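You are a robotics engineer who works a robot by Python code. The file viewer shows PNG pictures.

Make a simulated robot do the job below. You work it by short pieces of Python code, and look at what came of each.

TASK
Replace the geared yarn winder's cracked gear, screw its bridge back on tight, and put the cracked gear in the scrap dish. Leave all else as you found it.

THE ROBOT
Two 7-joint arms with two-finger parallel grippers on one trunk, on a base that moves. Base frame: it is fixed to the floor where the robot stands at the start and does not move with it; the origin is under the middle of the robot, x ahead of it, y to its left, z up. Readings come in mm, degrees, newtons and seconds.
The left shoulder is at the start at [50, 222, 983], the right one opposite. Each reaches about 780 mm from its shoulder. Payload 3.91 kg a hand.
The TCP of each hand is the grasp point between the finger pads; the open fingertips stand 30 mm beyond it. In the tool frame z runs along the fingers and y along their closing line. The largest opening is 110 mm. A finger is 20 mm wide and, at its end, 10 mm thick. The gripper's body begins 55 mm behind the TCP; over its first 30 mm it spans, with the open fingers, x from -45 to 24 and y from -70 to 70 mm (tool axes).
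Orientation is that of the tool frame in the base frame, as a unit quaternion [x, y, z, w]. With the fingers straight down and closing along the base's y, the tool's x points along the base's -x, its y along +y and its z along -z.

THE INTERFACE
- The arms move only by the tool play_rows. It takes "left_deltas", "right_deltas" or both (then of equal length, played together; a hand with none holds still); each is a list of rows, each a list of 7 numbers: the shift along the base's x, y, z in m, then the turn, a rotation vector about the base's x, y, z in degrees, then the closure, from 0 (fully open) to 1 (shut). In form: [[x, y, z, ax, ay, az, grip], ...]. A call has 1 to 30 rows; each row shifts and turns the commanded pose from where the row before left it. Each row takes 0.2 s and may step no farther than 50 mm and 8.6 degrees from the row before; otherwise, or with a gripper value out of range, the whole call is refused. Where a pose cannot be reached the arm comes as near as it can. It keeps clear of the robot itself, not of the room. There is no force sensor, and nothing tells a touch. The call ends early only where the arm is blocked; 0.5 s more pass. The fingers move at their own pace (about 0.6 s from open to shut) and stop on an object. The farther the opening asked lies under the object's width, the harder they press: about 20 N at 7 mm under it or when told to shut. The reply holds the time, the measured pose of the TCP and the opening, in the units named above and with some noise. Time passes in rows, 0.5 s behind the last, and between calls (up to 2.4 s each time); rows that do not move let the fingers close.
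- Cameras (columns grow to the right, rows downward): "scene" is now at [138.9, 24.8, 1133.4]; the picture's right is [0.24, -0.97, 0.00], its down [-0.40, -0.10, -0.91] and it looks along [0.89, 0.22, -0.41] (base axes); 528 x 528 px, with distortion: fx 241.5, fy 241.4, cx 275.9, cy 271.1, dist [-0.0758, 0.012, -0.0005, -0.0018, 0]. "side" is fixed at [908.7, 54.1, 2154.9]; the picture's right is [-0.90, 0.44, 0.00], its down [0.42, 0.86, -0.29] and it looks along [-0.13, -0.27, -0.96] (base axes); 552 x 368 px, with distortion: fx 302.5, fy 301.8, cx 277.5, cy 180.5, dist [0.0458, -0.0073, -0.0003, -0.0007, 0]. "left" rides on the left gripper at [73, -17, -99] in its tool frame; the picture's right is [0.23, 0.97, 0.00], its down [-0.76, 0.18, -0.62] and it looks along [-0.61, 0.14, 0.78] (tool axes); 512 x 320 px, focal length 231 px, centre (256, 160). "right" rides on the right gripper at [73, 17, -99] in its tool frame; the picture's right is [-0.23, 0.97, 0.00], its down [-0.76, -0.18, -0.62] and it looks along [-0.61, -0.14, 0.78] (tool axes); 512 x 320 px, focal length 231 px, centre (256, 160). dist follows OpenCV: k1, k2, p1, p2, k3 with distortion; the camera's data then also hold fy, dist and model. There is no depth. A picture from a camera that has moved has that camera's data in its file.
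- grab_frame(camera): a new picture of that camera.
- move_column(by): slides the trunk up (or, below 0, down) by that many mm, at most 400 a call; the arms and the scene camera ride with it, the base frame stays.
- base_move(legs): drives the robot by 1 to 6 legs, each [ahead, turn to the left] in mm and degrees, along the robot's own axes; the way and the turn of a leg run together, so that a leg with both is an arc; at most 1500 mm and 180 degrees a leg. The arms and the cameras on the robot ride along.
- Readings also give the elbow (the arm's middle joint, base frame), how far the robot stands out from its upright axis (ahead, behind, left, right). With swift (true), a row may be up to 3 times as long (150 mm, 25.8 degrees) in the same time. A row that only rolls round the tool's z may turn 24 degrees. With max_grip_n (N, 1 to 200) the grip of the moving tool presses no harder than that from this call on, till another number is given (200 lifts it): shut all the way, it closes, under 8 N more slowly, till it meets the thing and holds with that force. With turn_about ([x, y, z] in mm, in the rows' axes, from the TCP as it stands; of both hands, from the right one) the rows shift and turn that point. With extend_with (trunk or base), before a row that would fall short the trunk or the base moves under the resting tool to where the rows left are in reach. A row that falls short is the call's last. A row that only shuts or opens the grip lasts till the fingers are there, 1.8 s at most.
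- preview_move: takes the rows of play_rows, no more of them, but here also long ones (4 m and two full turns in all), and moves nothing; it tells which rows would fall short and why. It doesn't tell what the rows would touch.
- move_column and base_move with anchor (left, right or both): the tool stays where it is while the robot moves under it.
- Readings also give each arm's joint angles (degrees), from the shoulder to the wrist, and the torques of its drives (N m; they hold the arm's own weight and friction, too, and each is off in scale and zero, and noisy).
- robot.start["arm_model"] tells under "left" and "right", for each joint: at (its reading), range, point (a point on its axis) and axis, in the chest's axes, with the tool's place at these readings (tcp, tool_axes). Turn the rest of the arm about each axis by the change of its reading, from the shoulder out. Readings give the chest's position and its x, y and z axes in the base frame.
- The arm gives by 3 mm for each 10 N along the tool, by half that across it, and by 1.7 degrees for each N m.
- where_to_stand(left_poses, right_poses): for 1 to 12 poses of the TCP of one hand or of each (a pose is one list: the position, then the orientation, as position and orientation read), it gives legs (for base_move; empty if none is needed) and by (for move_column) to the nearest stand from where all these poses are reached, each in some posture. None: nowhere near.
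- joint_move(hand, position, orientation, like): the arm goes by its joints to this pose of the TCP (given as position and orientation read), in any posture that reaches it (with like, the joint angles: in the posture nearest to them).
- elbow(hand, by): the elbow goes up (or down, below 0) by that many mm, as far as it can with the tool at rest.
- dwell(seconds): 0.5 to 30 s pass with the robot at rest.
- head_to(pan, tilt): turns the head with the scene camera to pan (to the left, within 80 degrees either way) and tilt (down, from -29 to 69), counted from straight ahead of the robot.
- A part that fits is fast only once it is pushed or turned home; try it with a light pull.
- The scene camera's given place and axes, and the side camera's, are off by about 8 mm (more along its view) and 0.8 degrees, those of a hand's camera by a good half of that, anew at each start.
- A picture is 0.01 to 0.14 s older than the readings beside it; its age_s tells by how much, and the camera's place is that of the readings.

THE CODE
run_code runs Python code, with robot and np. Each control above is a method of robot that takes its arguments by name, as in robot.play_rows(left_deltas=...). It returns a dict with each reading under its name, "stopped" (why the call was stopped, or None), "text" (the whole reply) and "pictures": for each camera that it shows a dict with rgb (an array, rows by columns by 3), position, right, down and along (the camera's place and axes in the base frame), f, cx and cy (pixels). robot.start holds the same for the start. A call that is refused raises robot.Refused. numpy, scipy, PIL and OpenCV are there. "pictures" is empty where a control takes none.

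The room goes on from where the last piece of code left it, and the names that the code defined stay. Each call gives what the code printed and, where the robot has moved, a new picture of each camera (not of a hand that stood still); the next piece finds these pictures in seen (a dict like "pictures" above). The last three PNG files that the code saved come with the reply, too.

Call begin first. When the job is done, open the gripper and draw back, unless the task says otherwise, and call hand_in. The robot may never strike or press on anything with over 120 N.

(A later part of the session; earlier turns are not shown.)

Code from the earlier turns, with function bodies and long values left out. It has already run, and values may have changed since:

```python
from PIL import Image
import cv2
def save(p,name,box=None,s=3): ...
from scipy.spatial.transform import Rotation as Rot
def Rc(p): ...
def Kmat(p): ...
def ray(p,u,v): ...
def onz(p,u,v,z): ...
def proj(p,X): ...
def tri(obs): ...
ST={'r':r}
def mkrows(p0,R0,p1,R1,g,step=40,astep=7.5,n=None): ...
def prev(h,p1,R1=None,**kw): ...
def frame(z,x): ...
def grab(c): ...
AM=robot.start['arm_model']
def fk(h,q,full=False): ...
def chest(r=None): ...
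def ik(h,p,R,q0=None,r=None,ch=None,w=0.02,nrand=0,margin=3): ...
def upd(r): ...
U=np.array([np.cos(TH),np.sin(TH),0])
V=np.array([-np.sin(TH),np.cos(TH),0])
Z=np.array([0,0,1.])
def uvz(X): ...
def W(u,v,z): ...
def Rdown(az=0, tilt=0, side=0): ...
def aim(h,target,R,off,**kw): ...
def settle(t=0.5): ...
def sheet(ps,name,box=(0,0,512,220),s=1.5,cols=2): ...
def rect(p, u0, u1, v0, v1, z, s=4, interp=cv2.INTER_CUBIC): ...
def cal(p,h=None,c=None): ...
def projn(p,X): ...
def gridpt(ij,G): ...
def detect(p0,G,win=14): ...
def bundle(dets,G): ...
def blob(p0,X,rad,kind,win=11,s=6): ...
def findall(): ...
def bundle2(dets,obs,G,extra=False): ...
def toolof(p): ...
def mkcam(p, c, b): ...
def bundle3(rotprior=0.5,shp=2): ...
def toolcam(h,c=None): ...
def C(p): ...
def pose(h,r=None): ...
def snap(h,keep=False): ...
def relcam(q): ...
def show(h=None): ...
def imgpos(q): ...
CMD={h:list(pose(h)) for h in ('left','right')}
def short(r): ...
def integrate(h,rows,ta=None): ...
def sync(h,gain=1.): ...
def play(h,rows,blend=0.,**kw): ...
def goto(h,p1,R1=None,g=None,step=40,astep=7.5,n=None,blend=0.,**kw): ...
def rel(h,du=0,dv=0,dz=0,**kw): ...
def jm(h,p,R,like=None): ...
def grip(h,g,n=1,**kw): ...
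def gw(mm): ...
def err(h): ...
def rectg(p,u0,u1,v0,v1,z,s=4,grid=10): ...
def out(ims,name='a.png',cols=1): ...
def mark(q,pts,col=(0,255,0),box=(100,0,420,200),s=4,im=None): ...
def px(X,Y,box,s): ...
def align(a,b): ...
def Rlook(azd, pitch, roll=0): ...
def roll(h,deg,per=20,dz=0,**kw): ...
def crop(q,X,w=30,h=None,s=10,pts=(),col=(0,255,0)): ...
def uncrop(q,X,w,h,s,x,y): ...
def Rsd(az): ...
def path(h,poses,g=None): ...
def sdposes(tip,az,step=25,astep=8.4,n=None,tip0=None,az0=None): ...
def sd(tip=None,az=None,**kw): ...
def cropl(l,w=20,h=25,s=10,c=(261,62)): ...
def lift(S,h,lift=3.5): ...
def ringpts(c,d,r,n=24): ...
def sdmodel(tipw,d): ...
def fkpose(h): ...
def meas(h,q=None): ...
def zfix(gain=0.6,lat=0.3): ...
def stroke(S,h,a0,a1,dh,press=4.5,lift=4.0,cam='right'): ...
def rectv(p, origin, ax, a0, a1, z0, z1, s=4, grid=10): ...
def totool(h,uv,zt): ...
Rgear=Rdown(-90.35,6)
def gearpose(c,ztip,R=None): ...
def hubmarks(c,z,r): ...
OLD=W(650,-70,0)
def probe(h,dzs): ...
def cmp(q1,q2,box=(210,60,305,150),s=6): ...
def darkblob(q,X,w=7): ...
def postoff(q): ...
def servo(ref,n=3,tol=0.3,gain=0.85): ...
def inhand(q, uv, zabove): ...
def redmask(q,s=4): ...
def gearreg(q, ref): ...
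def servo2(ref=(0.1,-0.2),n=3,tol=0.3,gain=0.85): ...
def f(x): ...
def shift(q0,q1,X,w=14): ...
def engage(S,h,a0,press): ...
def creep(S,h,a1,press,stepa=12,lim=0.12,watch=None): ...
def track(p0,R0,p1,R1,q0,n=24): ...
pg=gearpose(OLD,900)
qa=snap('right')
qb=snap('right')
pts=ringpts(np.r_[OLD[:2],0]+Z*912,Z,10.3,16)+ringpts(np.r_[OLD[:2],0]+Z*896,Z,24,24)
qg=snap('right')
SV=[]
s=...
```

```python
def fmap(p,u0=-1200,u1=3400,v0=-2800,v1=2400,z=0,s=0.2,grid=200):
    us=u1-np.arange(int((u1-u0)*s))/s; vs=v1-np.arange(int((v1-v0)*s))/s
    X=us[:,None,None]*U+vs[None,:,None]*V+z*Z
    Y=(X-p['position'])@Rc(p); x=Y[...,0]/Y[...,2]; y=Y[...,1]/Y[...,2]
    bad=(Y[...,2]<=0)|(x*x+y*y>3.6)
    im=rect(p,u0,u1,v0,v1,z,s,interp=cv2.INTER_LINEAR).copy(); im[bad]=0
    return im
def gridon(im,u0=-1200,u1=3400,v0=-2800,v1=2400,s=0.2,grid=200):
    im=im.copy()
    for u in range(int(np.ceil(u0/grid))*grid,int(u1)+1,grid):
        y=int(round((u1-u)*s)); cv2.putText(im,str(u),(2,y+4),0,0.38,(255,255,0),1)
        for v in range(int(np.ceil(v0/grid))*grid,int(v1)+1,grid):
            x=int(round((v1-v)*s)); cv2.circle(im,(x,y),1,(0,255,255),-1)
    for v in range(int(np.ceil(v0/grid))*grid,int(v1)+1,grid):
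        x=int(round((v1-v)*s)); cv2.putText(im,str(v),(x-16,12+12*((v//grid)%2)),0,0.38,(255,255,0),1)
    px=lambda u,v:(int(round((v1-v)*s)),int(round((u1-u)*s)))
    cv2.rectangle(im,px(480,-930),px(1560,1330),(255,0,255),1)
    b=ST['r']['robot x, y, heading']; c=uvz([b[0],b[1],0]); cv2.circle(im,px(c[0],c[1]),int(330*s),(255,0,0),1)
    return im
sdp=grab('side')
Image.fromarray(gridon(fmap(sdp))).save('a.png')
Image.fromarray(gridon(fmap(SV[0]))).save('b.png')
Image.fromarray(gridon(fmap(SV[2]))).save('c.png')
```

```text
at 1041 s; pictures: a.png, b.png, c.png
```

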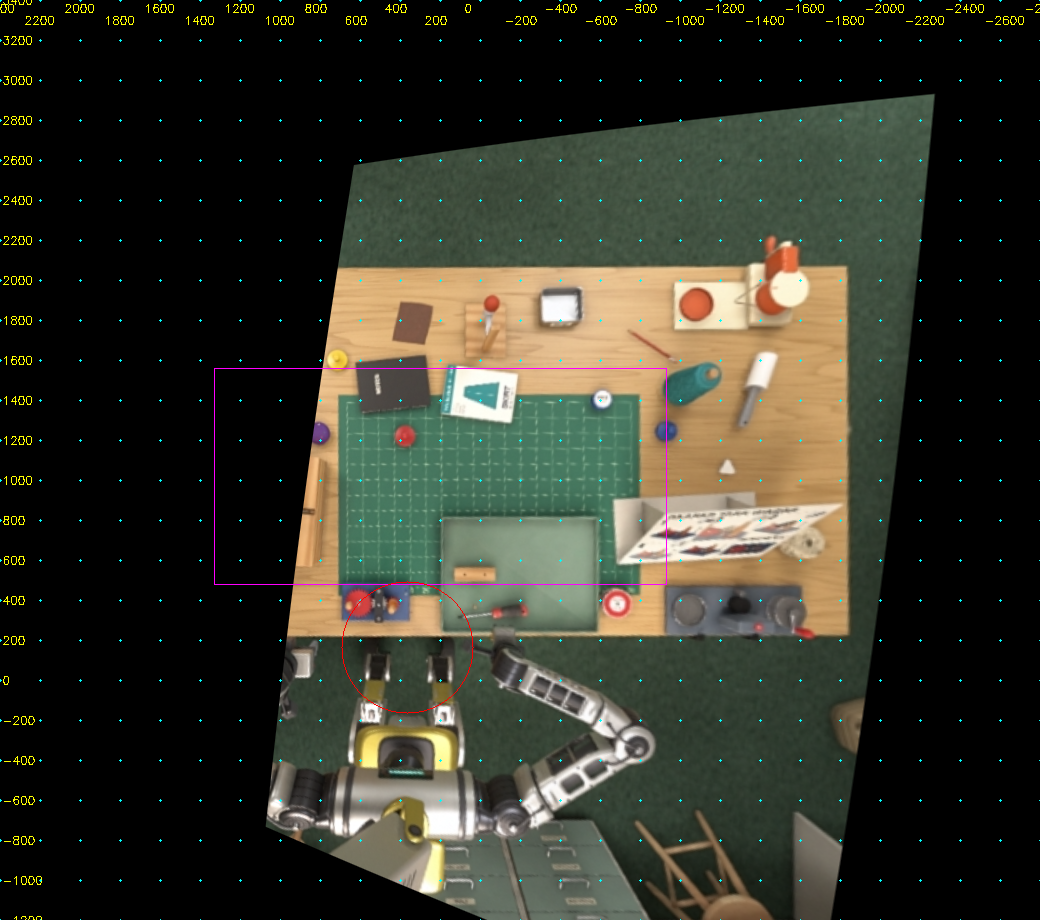

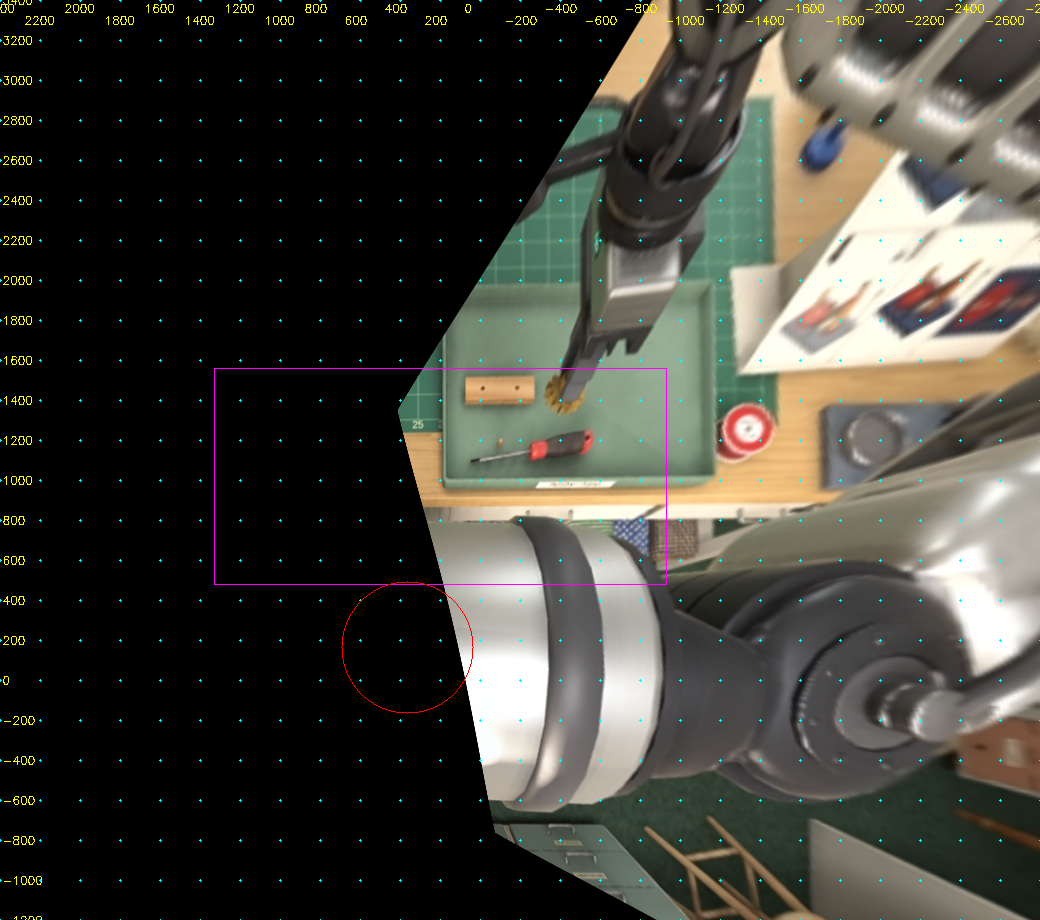

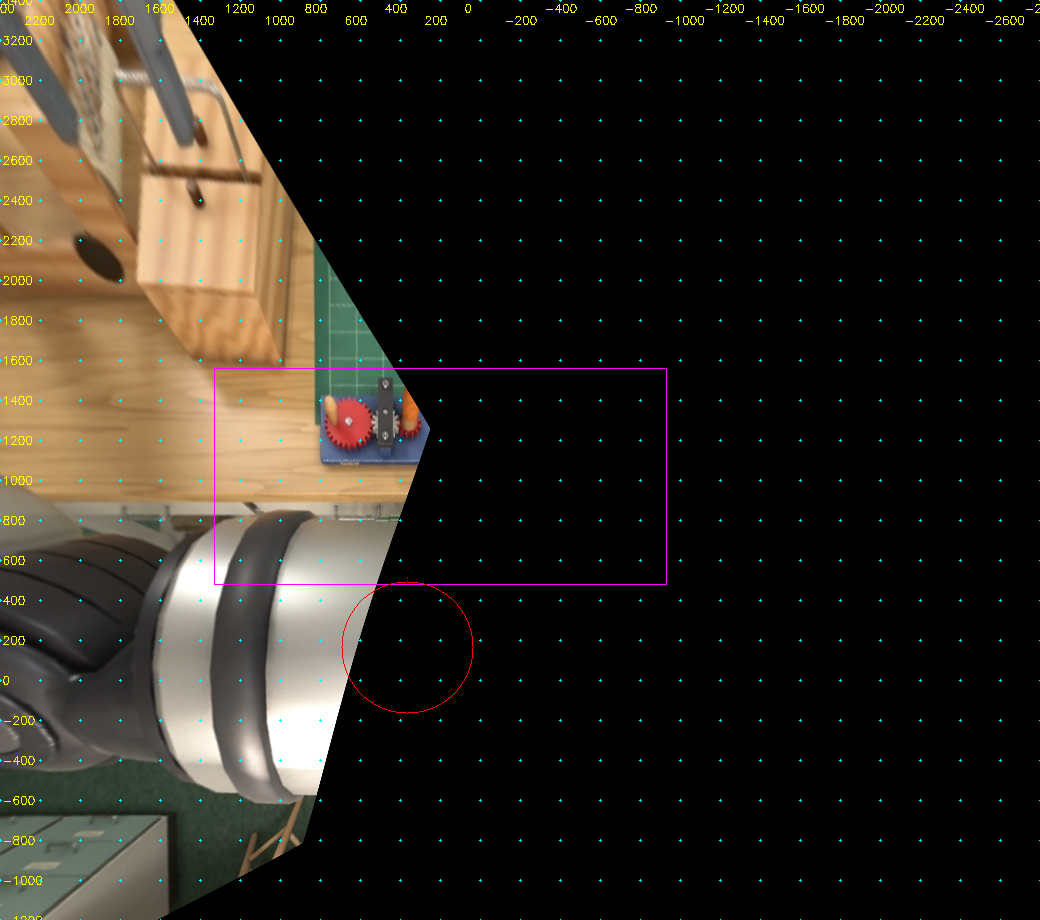

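```python
def fkall(h,q):
    A=AM[h]; pts=[np.array(x,float) for x in A['point']]; ax=[np.array(x,float) for x in A['axis']]
    Rm=np.eye(3); t=np.zeros(3); o=[]
    for i in range(7):
        o.append(Rm@pts[i]+t)
        Ri=Rot.from_rotvec(ax[i]*np.radians(q[i]-A['at'][i])).as_matrix()
        t=t+Rm@(pts[i]-Ri@pts[i]); Rm=Rm@Ri
    o.append(Rm@np.array(A['tcp'])+t)
    return np.array(o)
for h in ['left','right']:
    print(fkall(h,ST['r'][h+'_joint angles']).round())
    for q in ([0,10,0,90,0,0,0],[-20,10,0,120,0,0,0],[-20,10,-30,120,0,0,0],[-20,10,30,120,0,0,0]):
        a=fkall(h,q); print(h,q,a[[3,5,7]].round().tolist(), fk(h,q)[1].round(2).T.tolist())
```

```text
[[ 50. 158.   0.]
 [ 50. 222.   0.]
 [ 91. 298.  24.]
 [200. 464.  89.]
 [263. 404. 124.]
 [370. 249. 180.]
 [369. 249. 125.]
 [368. 249. -10.]]
left [0, 10, 0, 90, 0, 0, 0] [[70.0, 274.0, -293.0], [358.0, 277.0, -313.0], [548.0, 277.0, -313.0]] [[0.0, 0.17, -0.98], [0.0, 0.98, 0.17], [1.0, -0.0, -0.0]]
left [-20, 10, 0, 120, 0, 0, 0] [[-31.0, 274.0, -282.0], [255.0, 252.0, -254.0], [442.0, 235.0, -222.0]] [[0.18, 0.15, -0.97], [0.06, 0.98, 0.16], [0.98, -0.09, 0.17]]
left [-20, 10, -30, 120, 0, 0, 0] [[-34.0, 264.0, -283.0], [212.0, 114.0, -264.0], [373.0, 17.0, -238.0]] [[0.1, -0.1, -0.99], [0.52, 0.85, -0.03], [0.85, -0.51, 0.14]]
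left [-20, 10, 30, 120, 0, 0, 0] [[-33.0, 284.0, -280.0], [228.0, 389.0, -218.0], [399.0, 454.0, -166.0]] [[0.13, 0.4, -0.91], [-0.42, 0.85, 0.31], [0.9, 0.34, 0.28]]
[[  50. -158.    0.]
 [  50. -222.    0.]
 [  98. -297.    7.]
 [ 225. -462.   26.]
 [ 281. -386.   31.]
 [ 360. -207.   36.]
 [ 360. -213.  -19.]
 [ 360. -227. -153.]]
right [0, 10, 0, 90, 0, 0, 0] [[70.0, -274.0, -293.0], [358.0, -277.0, -313.0], [548.0, -277.0, -313.0]] [[-0.0, -0.17, -0.98], [0.0, 0.98, -0.17], [1.0, -0.0, -0.0]]
right [-20, 10, 0, 120, 0, 0, 0] [[-32.0, -274.0, -282.0], [255.0, -252.0, -254.0], [442.0, -235.0, -222.0]] [[0.18, -0.15, -0.97], [-0.06, 0.98, -0.16], [0.98, 0.09, 0.17]]
right [-20, 10, -30, 120, 0, 0, 0] [[-35.0, -264.0, -283.0], [211.0, -114.0, -264.0], [373.0, -17.0, -238.0]] [[0.1, 0.1, -0.99], [-0.52, 0.85, 0.03], [0.85, 0.51, 0.14]]
right [-20, 10, 30, 120, 0, 0, 0] [[-33.0, -284.0, -280.0], [228.0, -389.0, -218.0], [399.0, -454.0, -165.0]] [[0.13, -0.4, -0.91], [0.42, 0.85, -0.31], [0.9, -0.34, 0.28]]
at 1041 s; pictures: none, as the robot has not moved
```

```python
def bm(legs,**kw):
    r=upd(robot.base_move(legs=[[float(a),float(b)] for a,b in legs],**kw)); sync('left'); sync('right')
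    b=r['robot x, y, heading']; print('base uv',uvz([b[0],b[1],0])[:2].round(),'hd',round(b[2]+18.3,1),'out',r['stands out'],'open',r['right_opening']); return r
def qpose(h,q):
    c,Rch=chest(); p,R=fk(h,q); return c+Rch@p, Rot.from_matrix(Rch@R)
upd(robot.head_to(pan=0,tilt=40))
bm([[-240,0]])
QL=[-25,12,-12,132,-90,20,-90]; QR=[-25,12,-12,132,-90,20,-90]
for h,q in (('left',QL),('right',QR)):
    p,R,pts,_=fk(h,q,True); print(h,p.round(),R.T.round(2).tolist(),pts[[3,5]].round().tolist())
    q2=list(q); q2[5]=-20; p,R,pts,_=fk(h,q2,True); print(h,p.round(),R.T.round(2).tolist())
    q2=list(q); q2[4]=0;q2[5]=-20;q2[6]=-165; p,R,pts,_=fk(h,q2,True); print(h,p.round(),R.T.round(2).tolist())
```

```text
base uv [-69. 368.] hd -1.9 out [417.0, 293.0, 527.0, 521.0] open 20.7
left [ 362.   83. -179.] [[-0.27, -0.02, 0.96], [-0.57, -0.8, -0.18], [0.77, -0.6, 0.21]] [[-56.0, 280.0, -273.0], [215.0, 197.0, -218.0]]
left [ 398.  207. -166.] [[-0.27, -0.02, 0.96], [0.06, -1.0, -0.0], [0.96, 0.05, 0.27]]
left [ 398.  146. -235.] [[0.13, 0.14, 0.98], [-0.25, -0.95, 0.16], [0.96, -0.27, -0.09]]
right [ 362.  -83. -179.] [[-0.27, 0.02, 0.96], [0.57, -0.8, 0.18], [0.77, 0.6, 0.21]] [[-56.0, -280.0, -273.0], [215.0, -197.0, -218.0]]
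right [ 398. -207. -166.] [[-0.27, 0.02, 0.96], [-0.06, -1.0, 0.0], [0.96, -0.05, 0.27]]
right [ 398. -146. -235.] [[0.13, -0.13, 0.98], [0.25, -0.95, -0.16], [0.96, 0.27, -0.09]]
at 1045 s; pictures: scene, right, left, side
```

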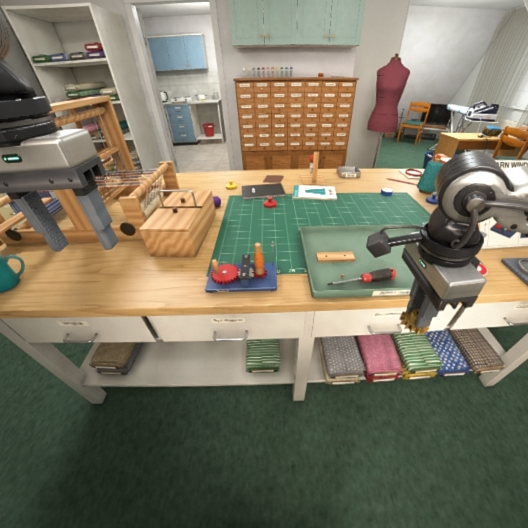

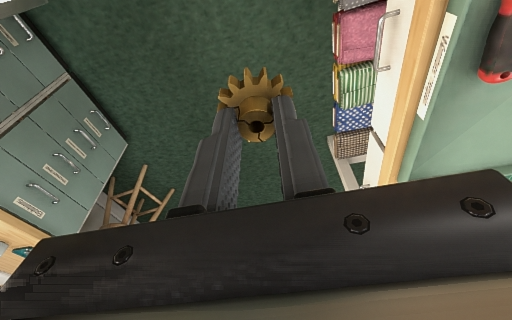

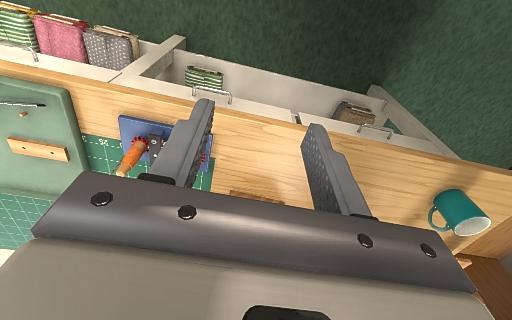

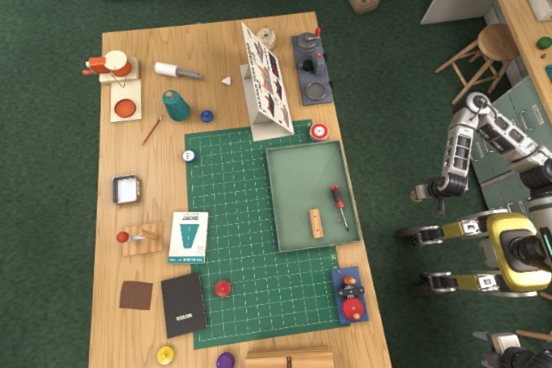

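```python
bm([[0,-88]])
QT=[-22,12,-12,132,-90,3,-90]
p,R=qpose('left',QT); jm('left',p,R,like=QT)
p,R=qpose('right',QT); jm('right',p,R,like=QT)
show(); print(ST['r']['stands out'],ST['r']['chest position'],ST['r']['robot x, y, heading'])
s=grab('scene'); save(s,'a.png',s=2)
Image.fromarray(gridon(fmap(s))).save('b.png')
```

```text
base uv [-68. 370.] hd -89.9 out [417.0, 293.0, 527.0, 521.0] open 20.7
Traceback (most recent call last):
  File "code115", line 3, in <module>
    p,R=qpose('left',QT); jm('left',p,R,like=QT)
                          ~~^^^^^^^^^^^^^^^^^^^^
  File "code25", line 31, in jm
    r=upd(robot.joint_move(hand=h,position=[float(x) for x in np.array(p)-BI[h]],orientation=[float(x) for x in R.as_quat()],**kw))
          ~~~~~~~~~~~~~~~~^^^^^^^^^^^^^^^^^^^^^^^^^^^^^^^^^^^^^^^^^^^^^^^^^^^^^^^^^^^^^^^^^^^^^^^^^^^^^^^^^^^^^^^^^^^^^^^^^^^^^^^^
Refused: it found no way there; nothing moved
at 1049 s; pictures: scene, right, left, side
```

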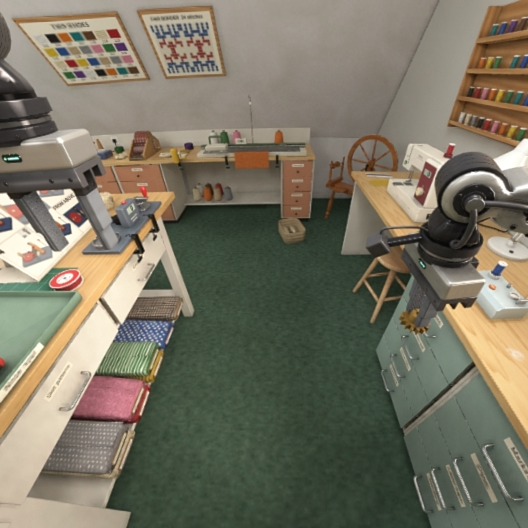

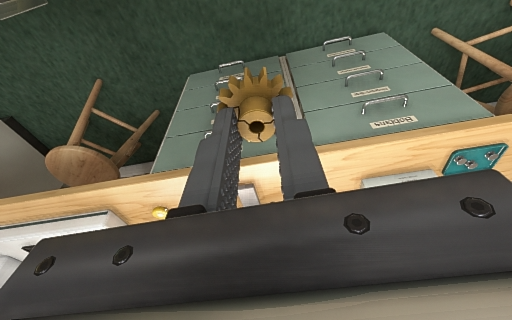

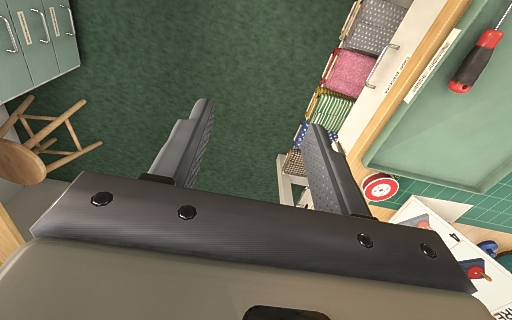

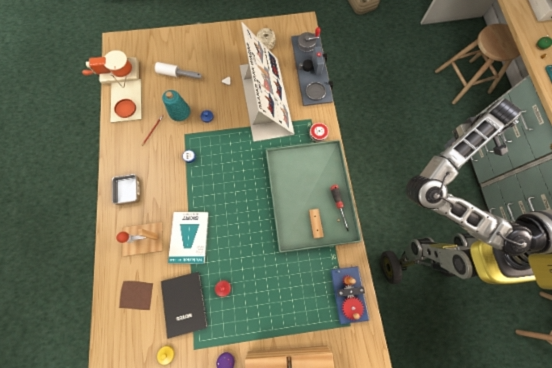

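```python
def tryjm(h,cands):
    for q in cands:
        p,R=qpose(h,q)
        try:
            jm(h,p,R,like=q); print(h,'ok',q); return True
        except robot.Refused as e: print(h,q,e)
    return False
C1=[[-10,15,-10,125,-60,10,-30],[-10,15,-10,125,0,0,0],[0,20,-10,120,-60,20,-90],[10,25,-20,120,-60,30,-60]]
tryjm('left',C1)
show(); print(ST['r']['stands out'],ST['r']['chest position'])
```

```text
left [-10, 15, -10, 125, -60, 10, -30] it found no way there; nothing moved
left [-10, 15, -10, 125, 0, 0, 0] it found no way there; nothing moved
left [0, 20, -10, 120, -60, 20, -90] it found no way there; nothing moved
left [10, 25, -20, 120, -60, 30, -60] it found no way there; nothing moved
left [ 181.72    2.05 1223.06] x [-0.03, 1.0, 0.004] z [0.001, 0.004, -1.0] open 60.3 q [120.8, 58.1, -91.8, 110.3, -65.4, 107.0, -122.8]
right [-296.11    5.94 1078.74] x [0.994, 0.032, -0.107] z [-0.107, -0.005, -0.994] open 20.7 q [98.5, 57.3, -92.3, 123.5, -86.1, 97.0, -25.5]
[417.0, 293.0, 527.0, 521.0] [48.9, 372.1, 1233.2]
at 1049 s; pictures: scene, side
```

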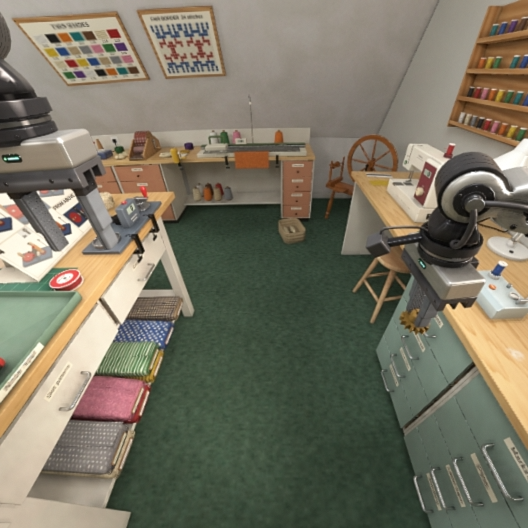

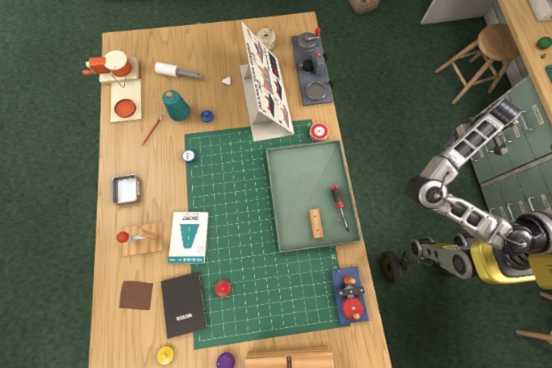

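```python
def RB(a,l,z):
    b=ST['r']['robot x, y, heading']; h=np.radians(b[2]); return np.array([b[0]+a*np.cos(h)-l*np.sin(h), b[1]+a*np.sin(h)+l*np.cos(h), z])
def HD(): return ST['r']['robot x, y, heading'][2]+18.3
def rb(X):
    b=ST['r']['robot x, y, heading']; h=np.radians(b[2]); d=np.array(X[:2])-b[:2]; return np.array([d[0]*np.cos(h)+d[1]*np.sin(h),-d[0]*np.sin(h)+d[1]*np.cos(h),X[2]]).round()
Rt=Rlook(HD()-20,10,180)
print(prev('left',RB(450,170,1130),Rt)['text'])
goto('left',RB(450,170,1130),Rt)
show('left'); print(rb(ST['r']['left_elbow']))
r=upd(robot.elbow(hand='left',by=-350)); sync('left')
show('left'); print(rb(ST['r']['left_elbow']),r['stands out'])
```

```text
left hand would fall short: row 11 (row 11: joint 4, 5 at its end (1 is at the shoulder); short by 5.0 mm and 3.0 degrees; another posture of the arm reaches the last pose; with extend_with the robot looks for a place from which the rows are in reach)
NOTE: left hand out of reach, approached as far as the arm can row 11 (row 11: joint 4, 5 at its end (1 is at the shoulder); short by 5.0 mm and 3.0 degrees)
left [ 112.01  -71.25 1140.86] x [0.074, 0.321, -0.944] z [-0.298, -0.896, -0.329] open 60.3 q [68.0, 72.2, -75.9, 142.8, -164.7, 54.0, -104.4]
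[ 152.  499. 1199.]
NOTE: left hand out of reach, approached as far as the arm can row 1
left [ 110.91  -70.46 1140.66] x [0.074, 0.324, -0.943] z [-0.298, -0.895, -0.331] open 60.3 q [12.8, 18.1, -3.0, 143.0, -155.6, 80.0, -170.7]
[134. 313. 961.] [483.0, 293.0, 372.0, 521.0]
at 1054 s; pictures: scene, left, side
```

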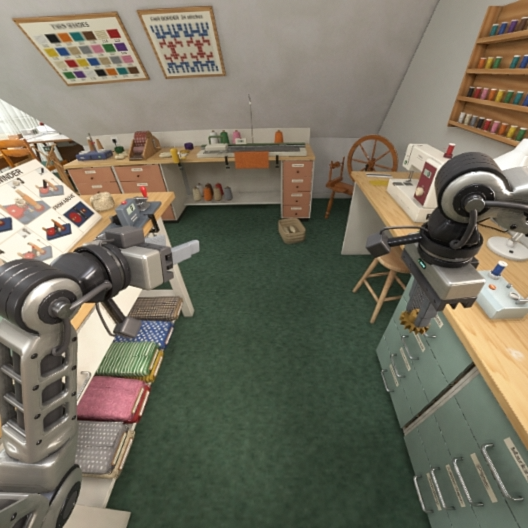

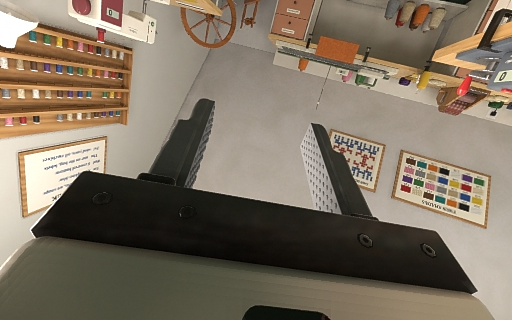

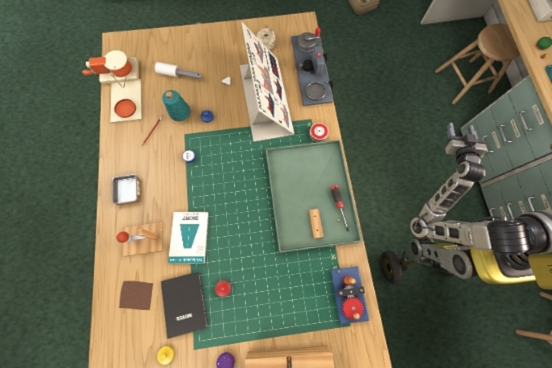

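```python
goto('left',RB(455,200,1030),Rlook(HD()-10,5,180))
show('left'); print(rb(ST['r']['left_elbow']))
print(rb(CMD['right'][0]))
for tgt in [RB(380,-60,1080),RB(420,-100,1050),RB(350,-30,1100)]:
    q,e=ik('right',tgt,CMD['right'][1]); print(q.round(),round(e,1),fk('right',q,True)[2][3].round())
goto('right',RB(400,-70,1070))
show('right'); print(rb(ST['r']['right_elbow']),ST['r']['stands out'])
s=grab('scene'); Image.fromarray(gridon(fmap(s))).save('b.png')
```

```text
NOTE: left hand out of reach, approached as far as the arm can row 2 (row 2: joint 5, 7 at its end (1 is at the shoulder); short by 19.0 mm and 3.0 degrees)
left [ 124.46  -77.03 1082.66] x [0.037, 0.208, -0.977] z [-0.245, -0.946, -0.211] open 60.3 q [-3.5, 19.2, -3.9, 138.2, -164.0, 53.0, -172.0]
[ 52. 317. 952.]
[ 363. -229. 1079.]
[ 98.  23. -92. 108. -83.  95.  -7.] 0.0 [ 329. -322.   38.]
[ 94.  29. -94. 103. -89.  93. -17.] 0.0 [ 319. -349.   19.]
[101.  18. -90. 109. -79.  96.  -0.] 0.0 [ 334. -296.   55.]
right [-137.33  -30.55 1071.84] x [0.994, 0.03, -0.107] z [-0.107, -0.005, -0.994] open 20.7 q [96.0, 24.5, -91.5, 104.6, -85.8, 95.6, -11.6]
[ 333. -330. 1262.] [490.0, 293.0, 378.0, 381.0]
at 1057 s; pictures: scene, right, left, side, b.png
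```

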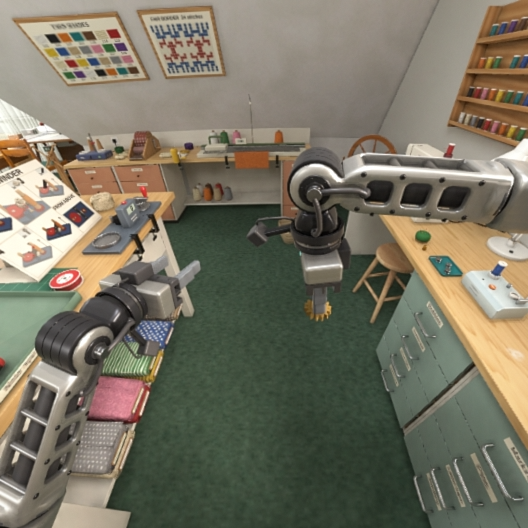

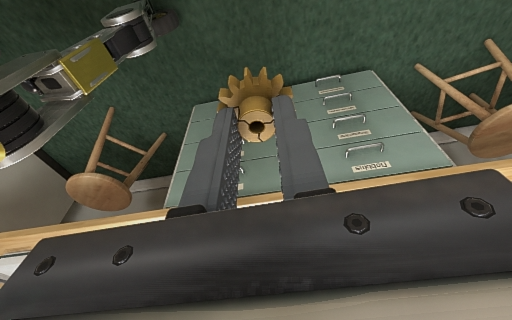

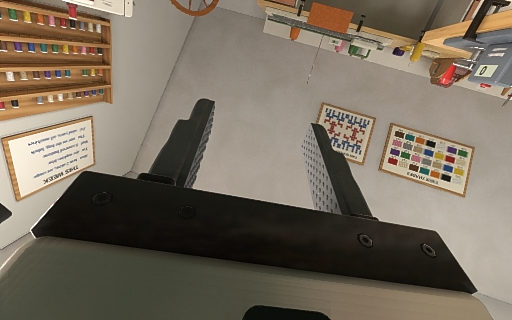

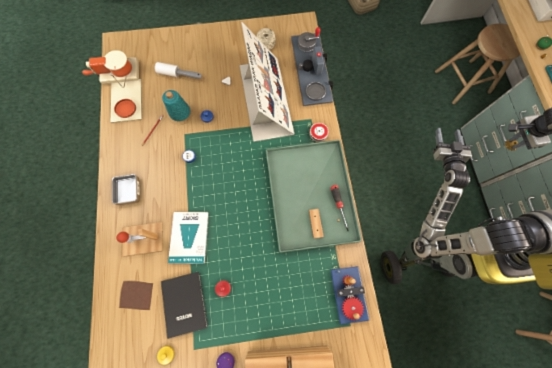

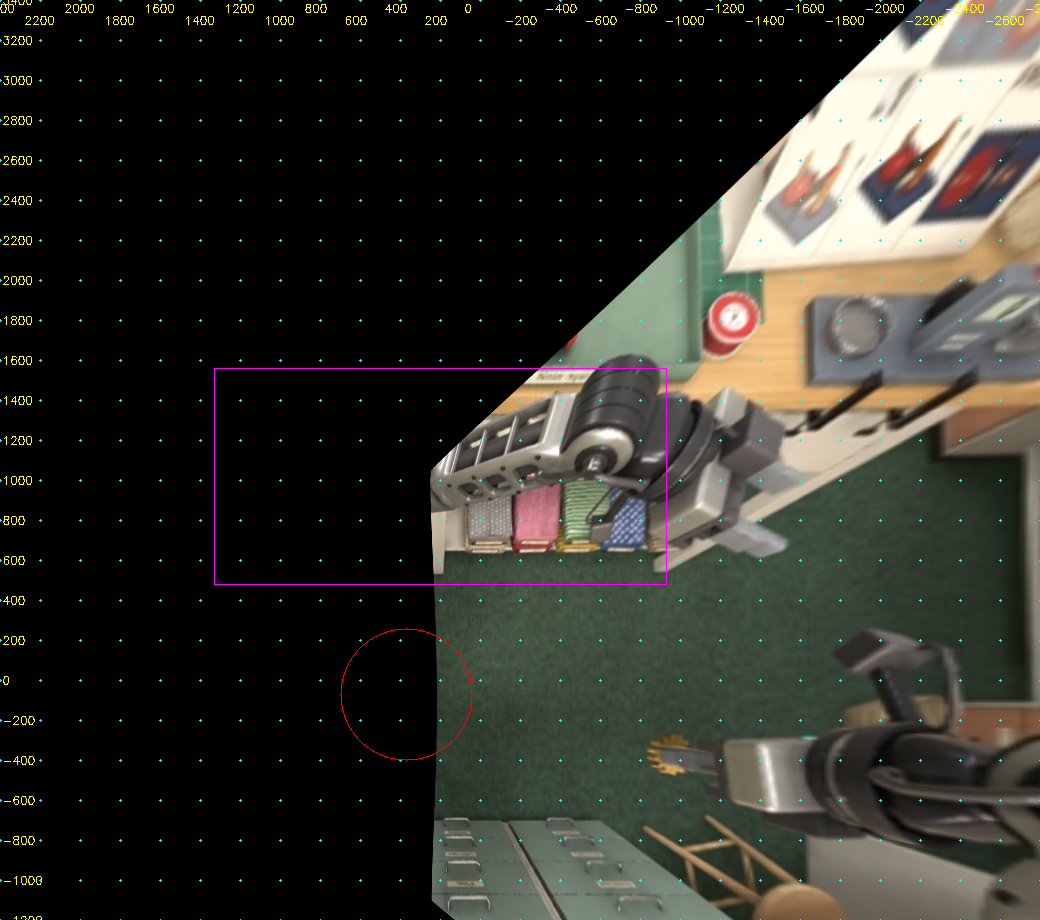

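```python
def onplane(p,px,py,n,c):
    o,d=ray(p,px,py); return uvz(o+d*(c-o@n)/(d@n)).round()
s=SV[0]
# wall foot and knee-wall top, and the slope's line on the gable wall
print('wall foot',uvz(onz(s,815/2,460/2,0)).round())
vw=uvz(onz(s,815/2,460/2,0))[1]
print('knee top',onplane(s,830/2,338/2,V,vw), 'corner',onplane(s,935/2,340/2,V,vw))
uc=onplane(s,935/2,340/2,V,vw)[0]
print('slope',onplane(s,1000/2,250/2,U,uc),onplane(s,1054/2,180/2,U,uc))
print('head cam z',grab('scene')['position'])
bm([[700,0]])
s=grab('scene'); Image.fromarray(gridon(fmap(s))).save('b.png')
```

```text
wall foot [ -835. -2966.     0.]
knee top [ -706. -2966.   778.] corner [-1285. -2966.   818.]
slope [-1285. -2673.  1298.] [-1285. -2485.  1568.]
head cam z [   8.   246.  1356.3]
base uv [ -70. -320.] hd -89.5 out [489.0, 293.0, 378.0, 382.0] open 20.7
at 1061 s; pictures: scene, right, left, side, b.png
```

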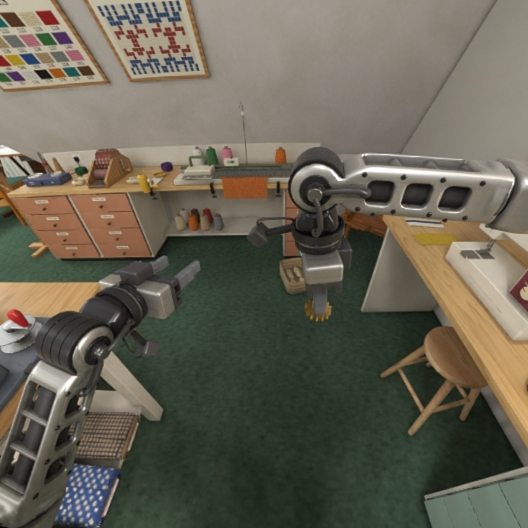

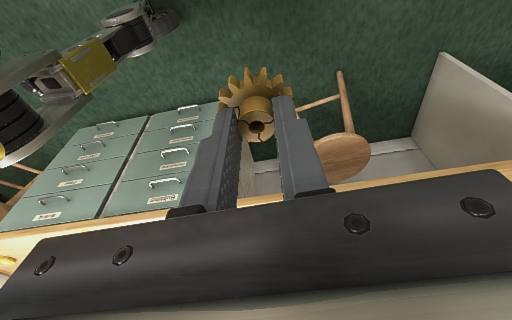

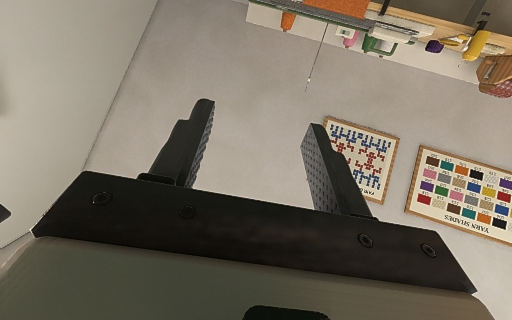

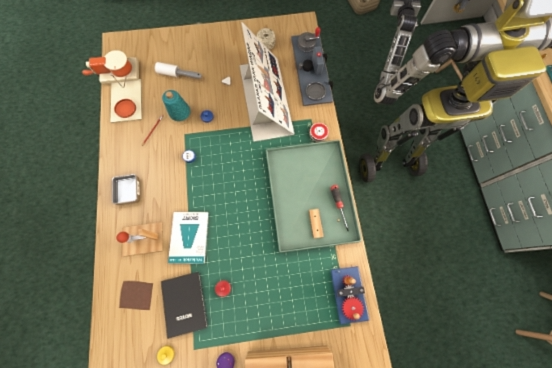

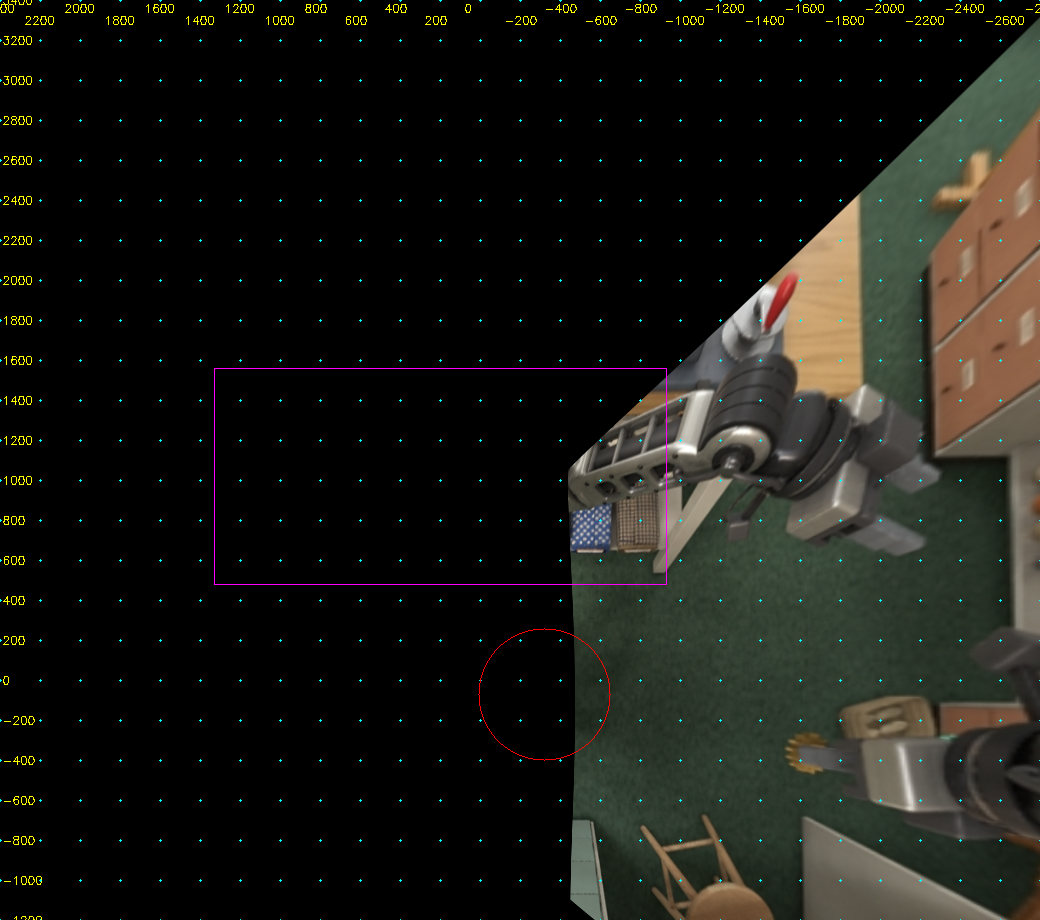

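```python
bm([[690,0],[408,45]])
s=grab('scene'); Image.fromarray(gridon(fmap(s))).save('b.png')
```

```text
base uv [   73. -1374.] hd -45.9 out [490.0, 293.0, 379.0, 382.0] open 20.7
at 1067 s; pictures: scene, right, left, side, b.png
```

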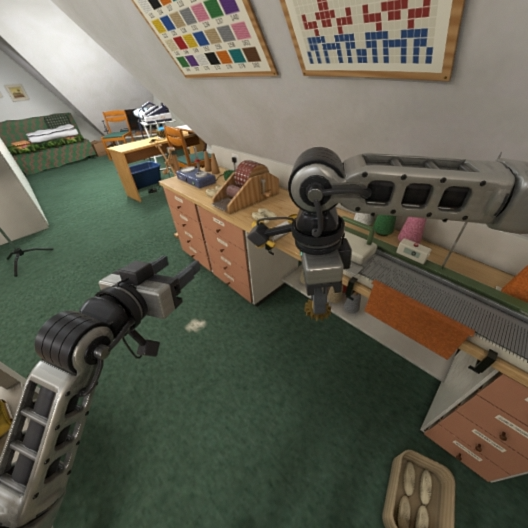

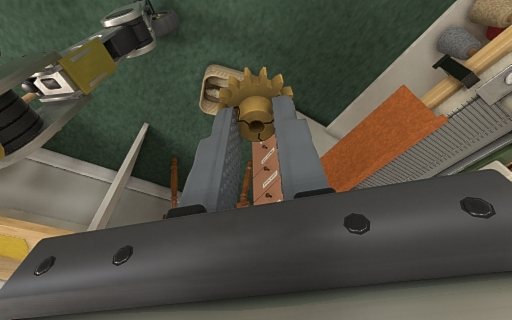

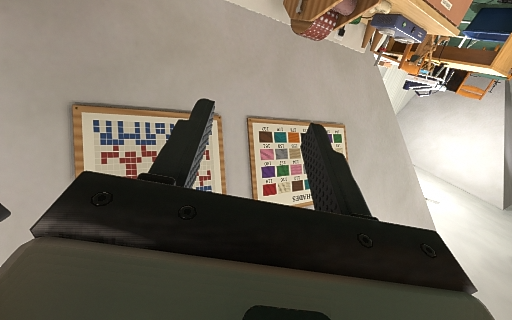

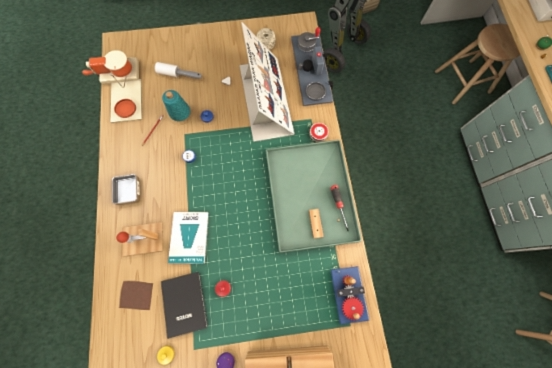

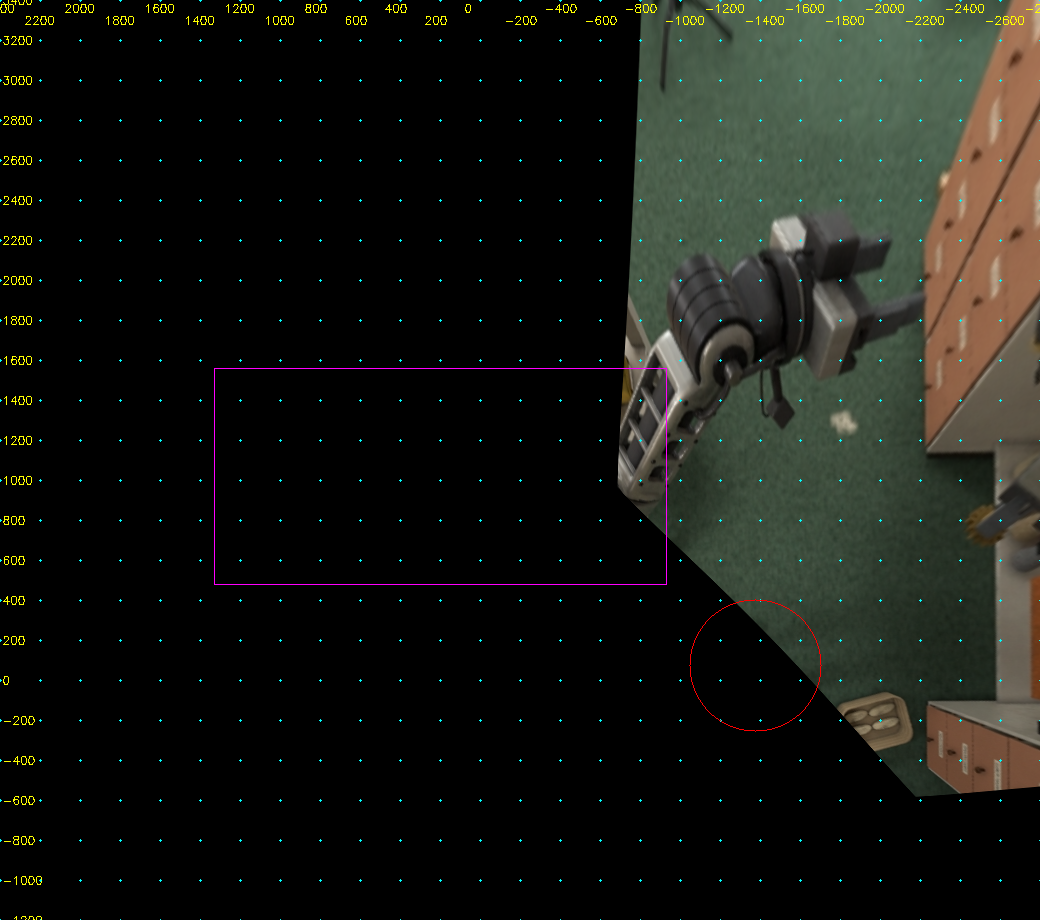

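```python
bm([[225,45.9],[250,0]])
s=grab('scene'); Image.fromarray(gridon(fmap(s))).save('b.png')
upd(robot.head_to(pan=40,tilt=30)); s2=grab('scene'); save(s2,'a.png',s=2)
Image.fromarray(gridon(fmap(s2))).save('c.png')
```

```text
base uv [  528. -1455.] hd 0.9 out [491.0, 293.0, 379.0, 382.0] open 20.7
at 1072 s; pictures: scene, right, left, side, b.png, a.png, c.png
```

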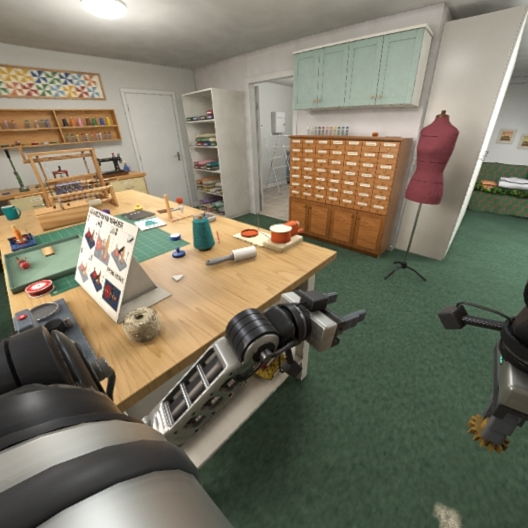

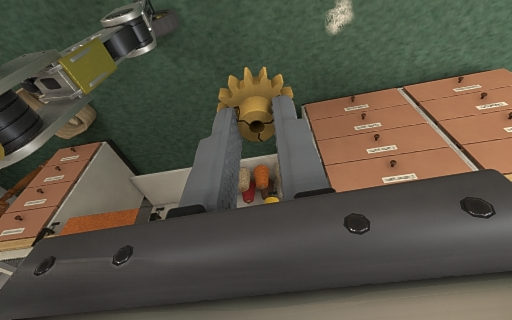

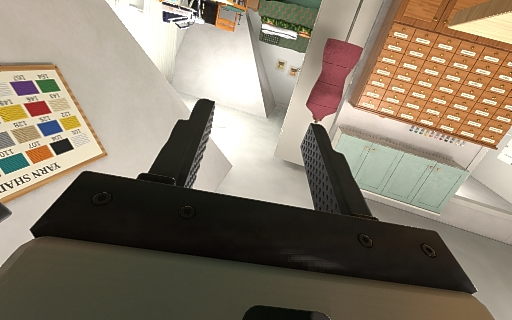

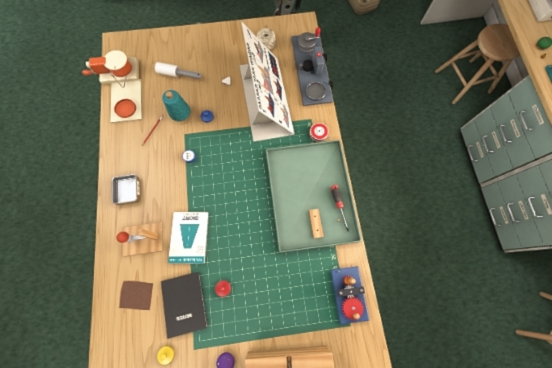

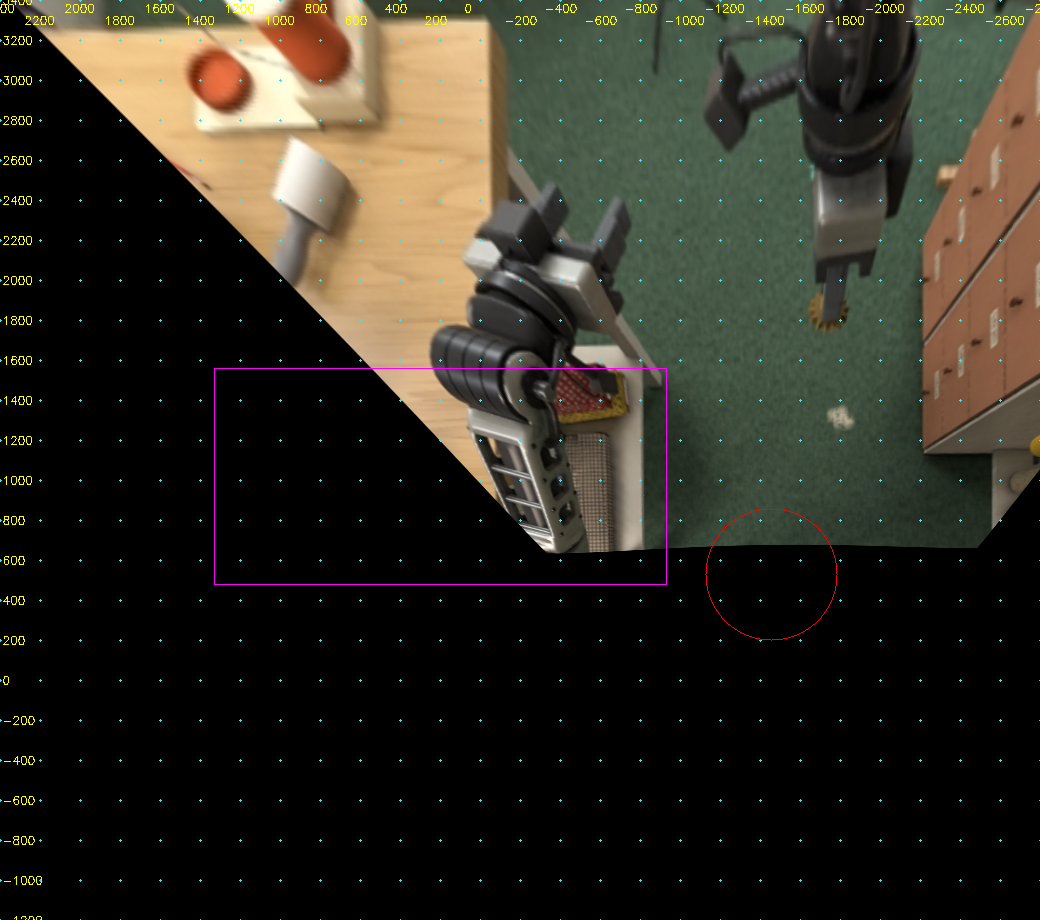

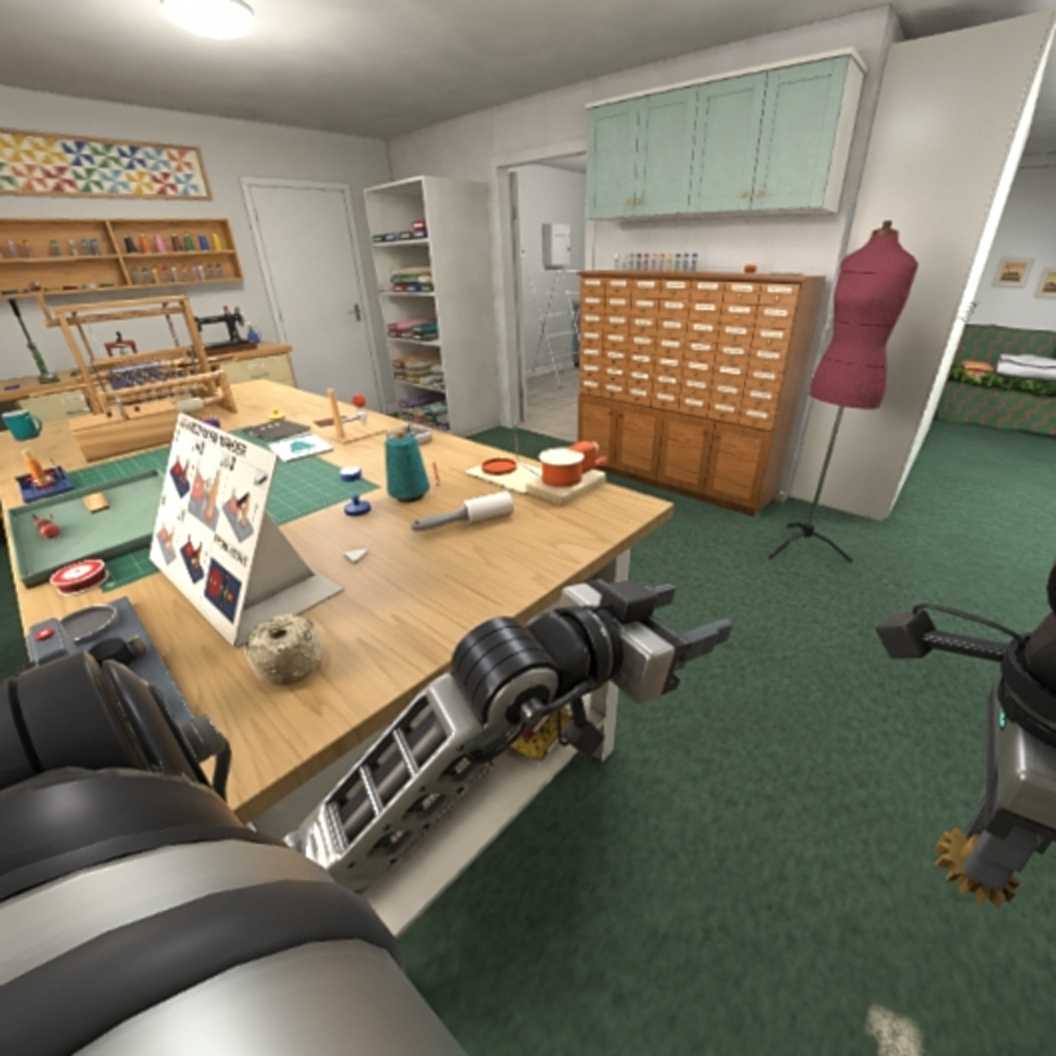

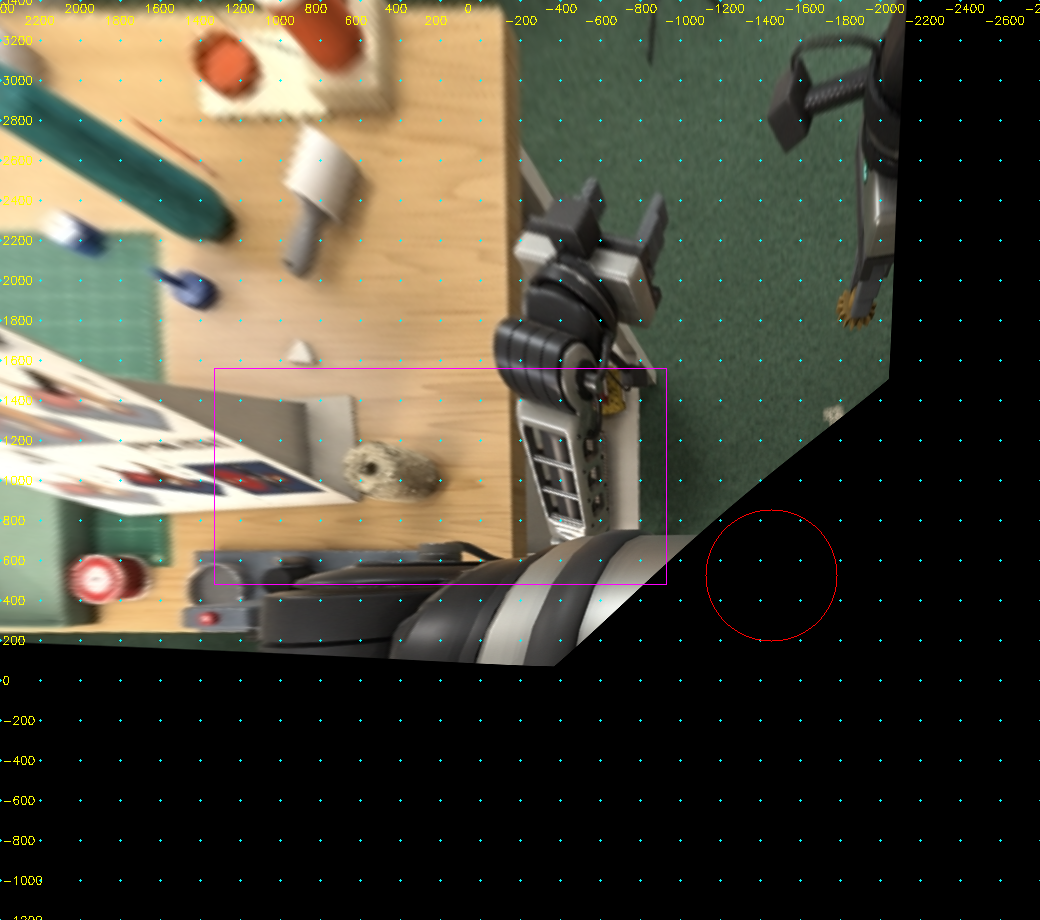

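```python
upd(robot.head_to(pan=15,tilt=40))
bm([[1250,-0.8]])
bm([[393,45]])
s=grab('scene'); Image.fromarray(gridon(fmap(s))).save('b.png')
```

```text
base uv [ 1796. -1447.] hd -0.6 out [489.0, 293.0, 379.0, 382.0] open 20.7
base uv [ 2159. -1303.] hd 44.2 out [489.0, 293.0, 379.0, 382.0] open 20.7
at 1082 s; pictures: scene, right, left, side, b.png
```

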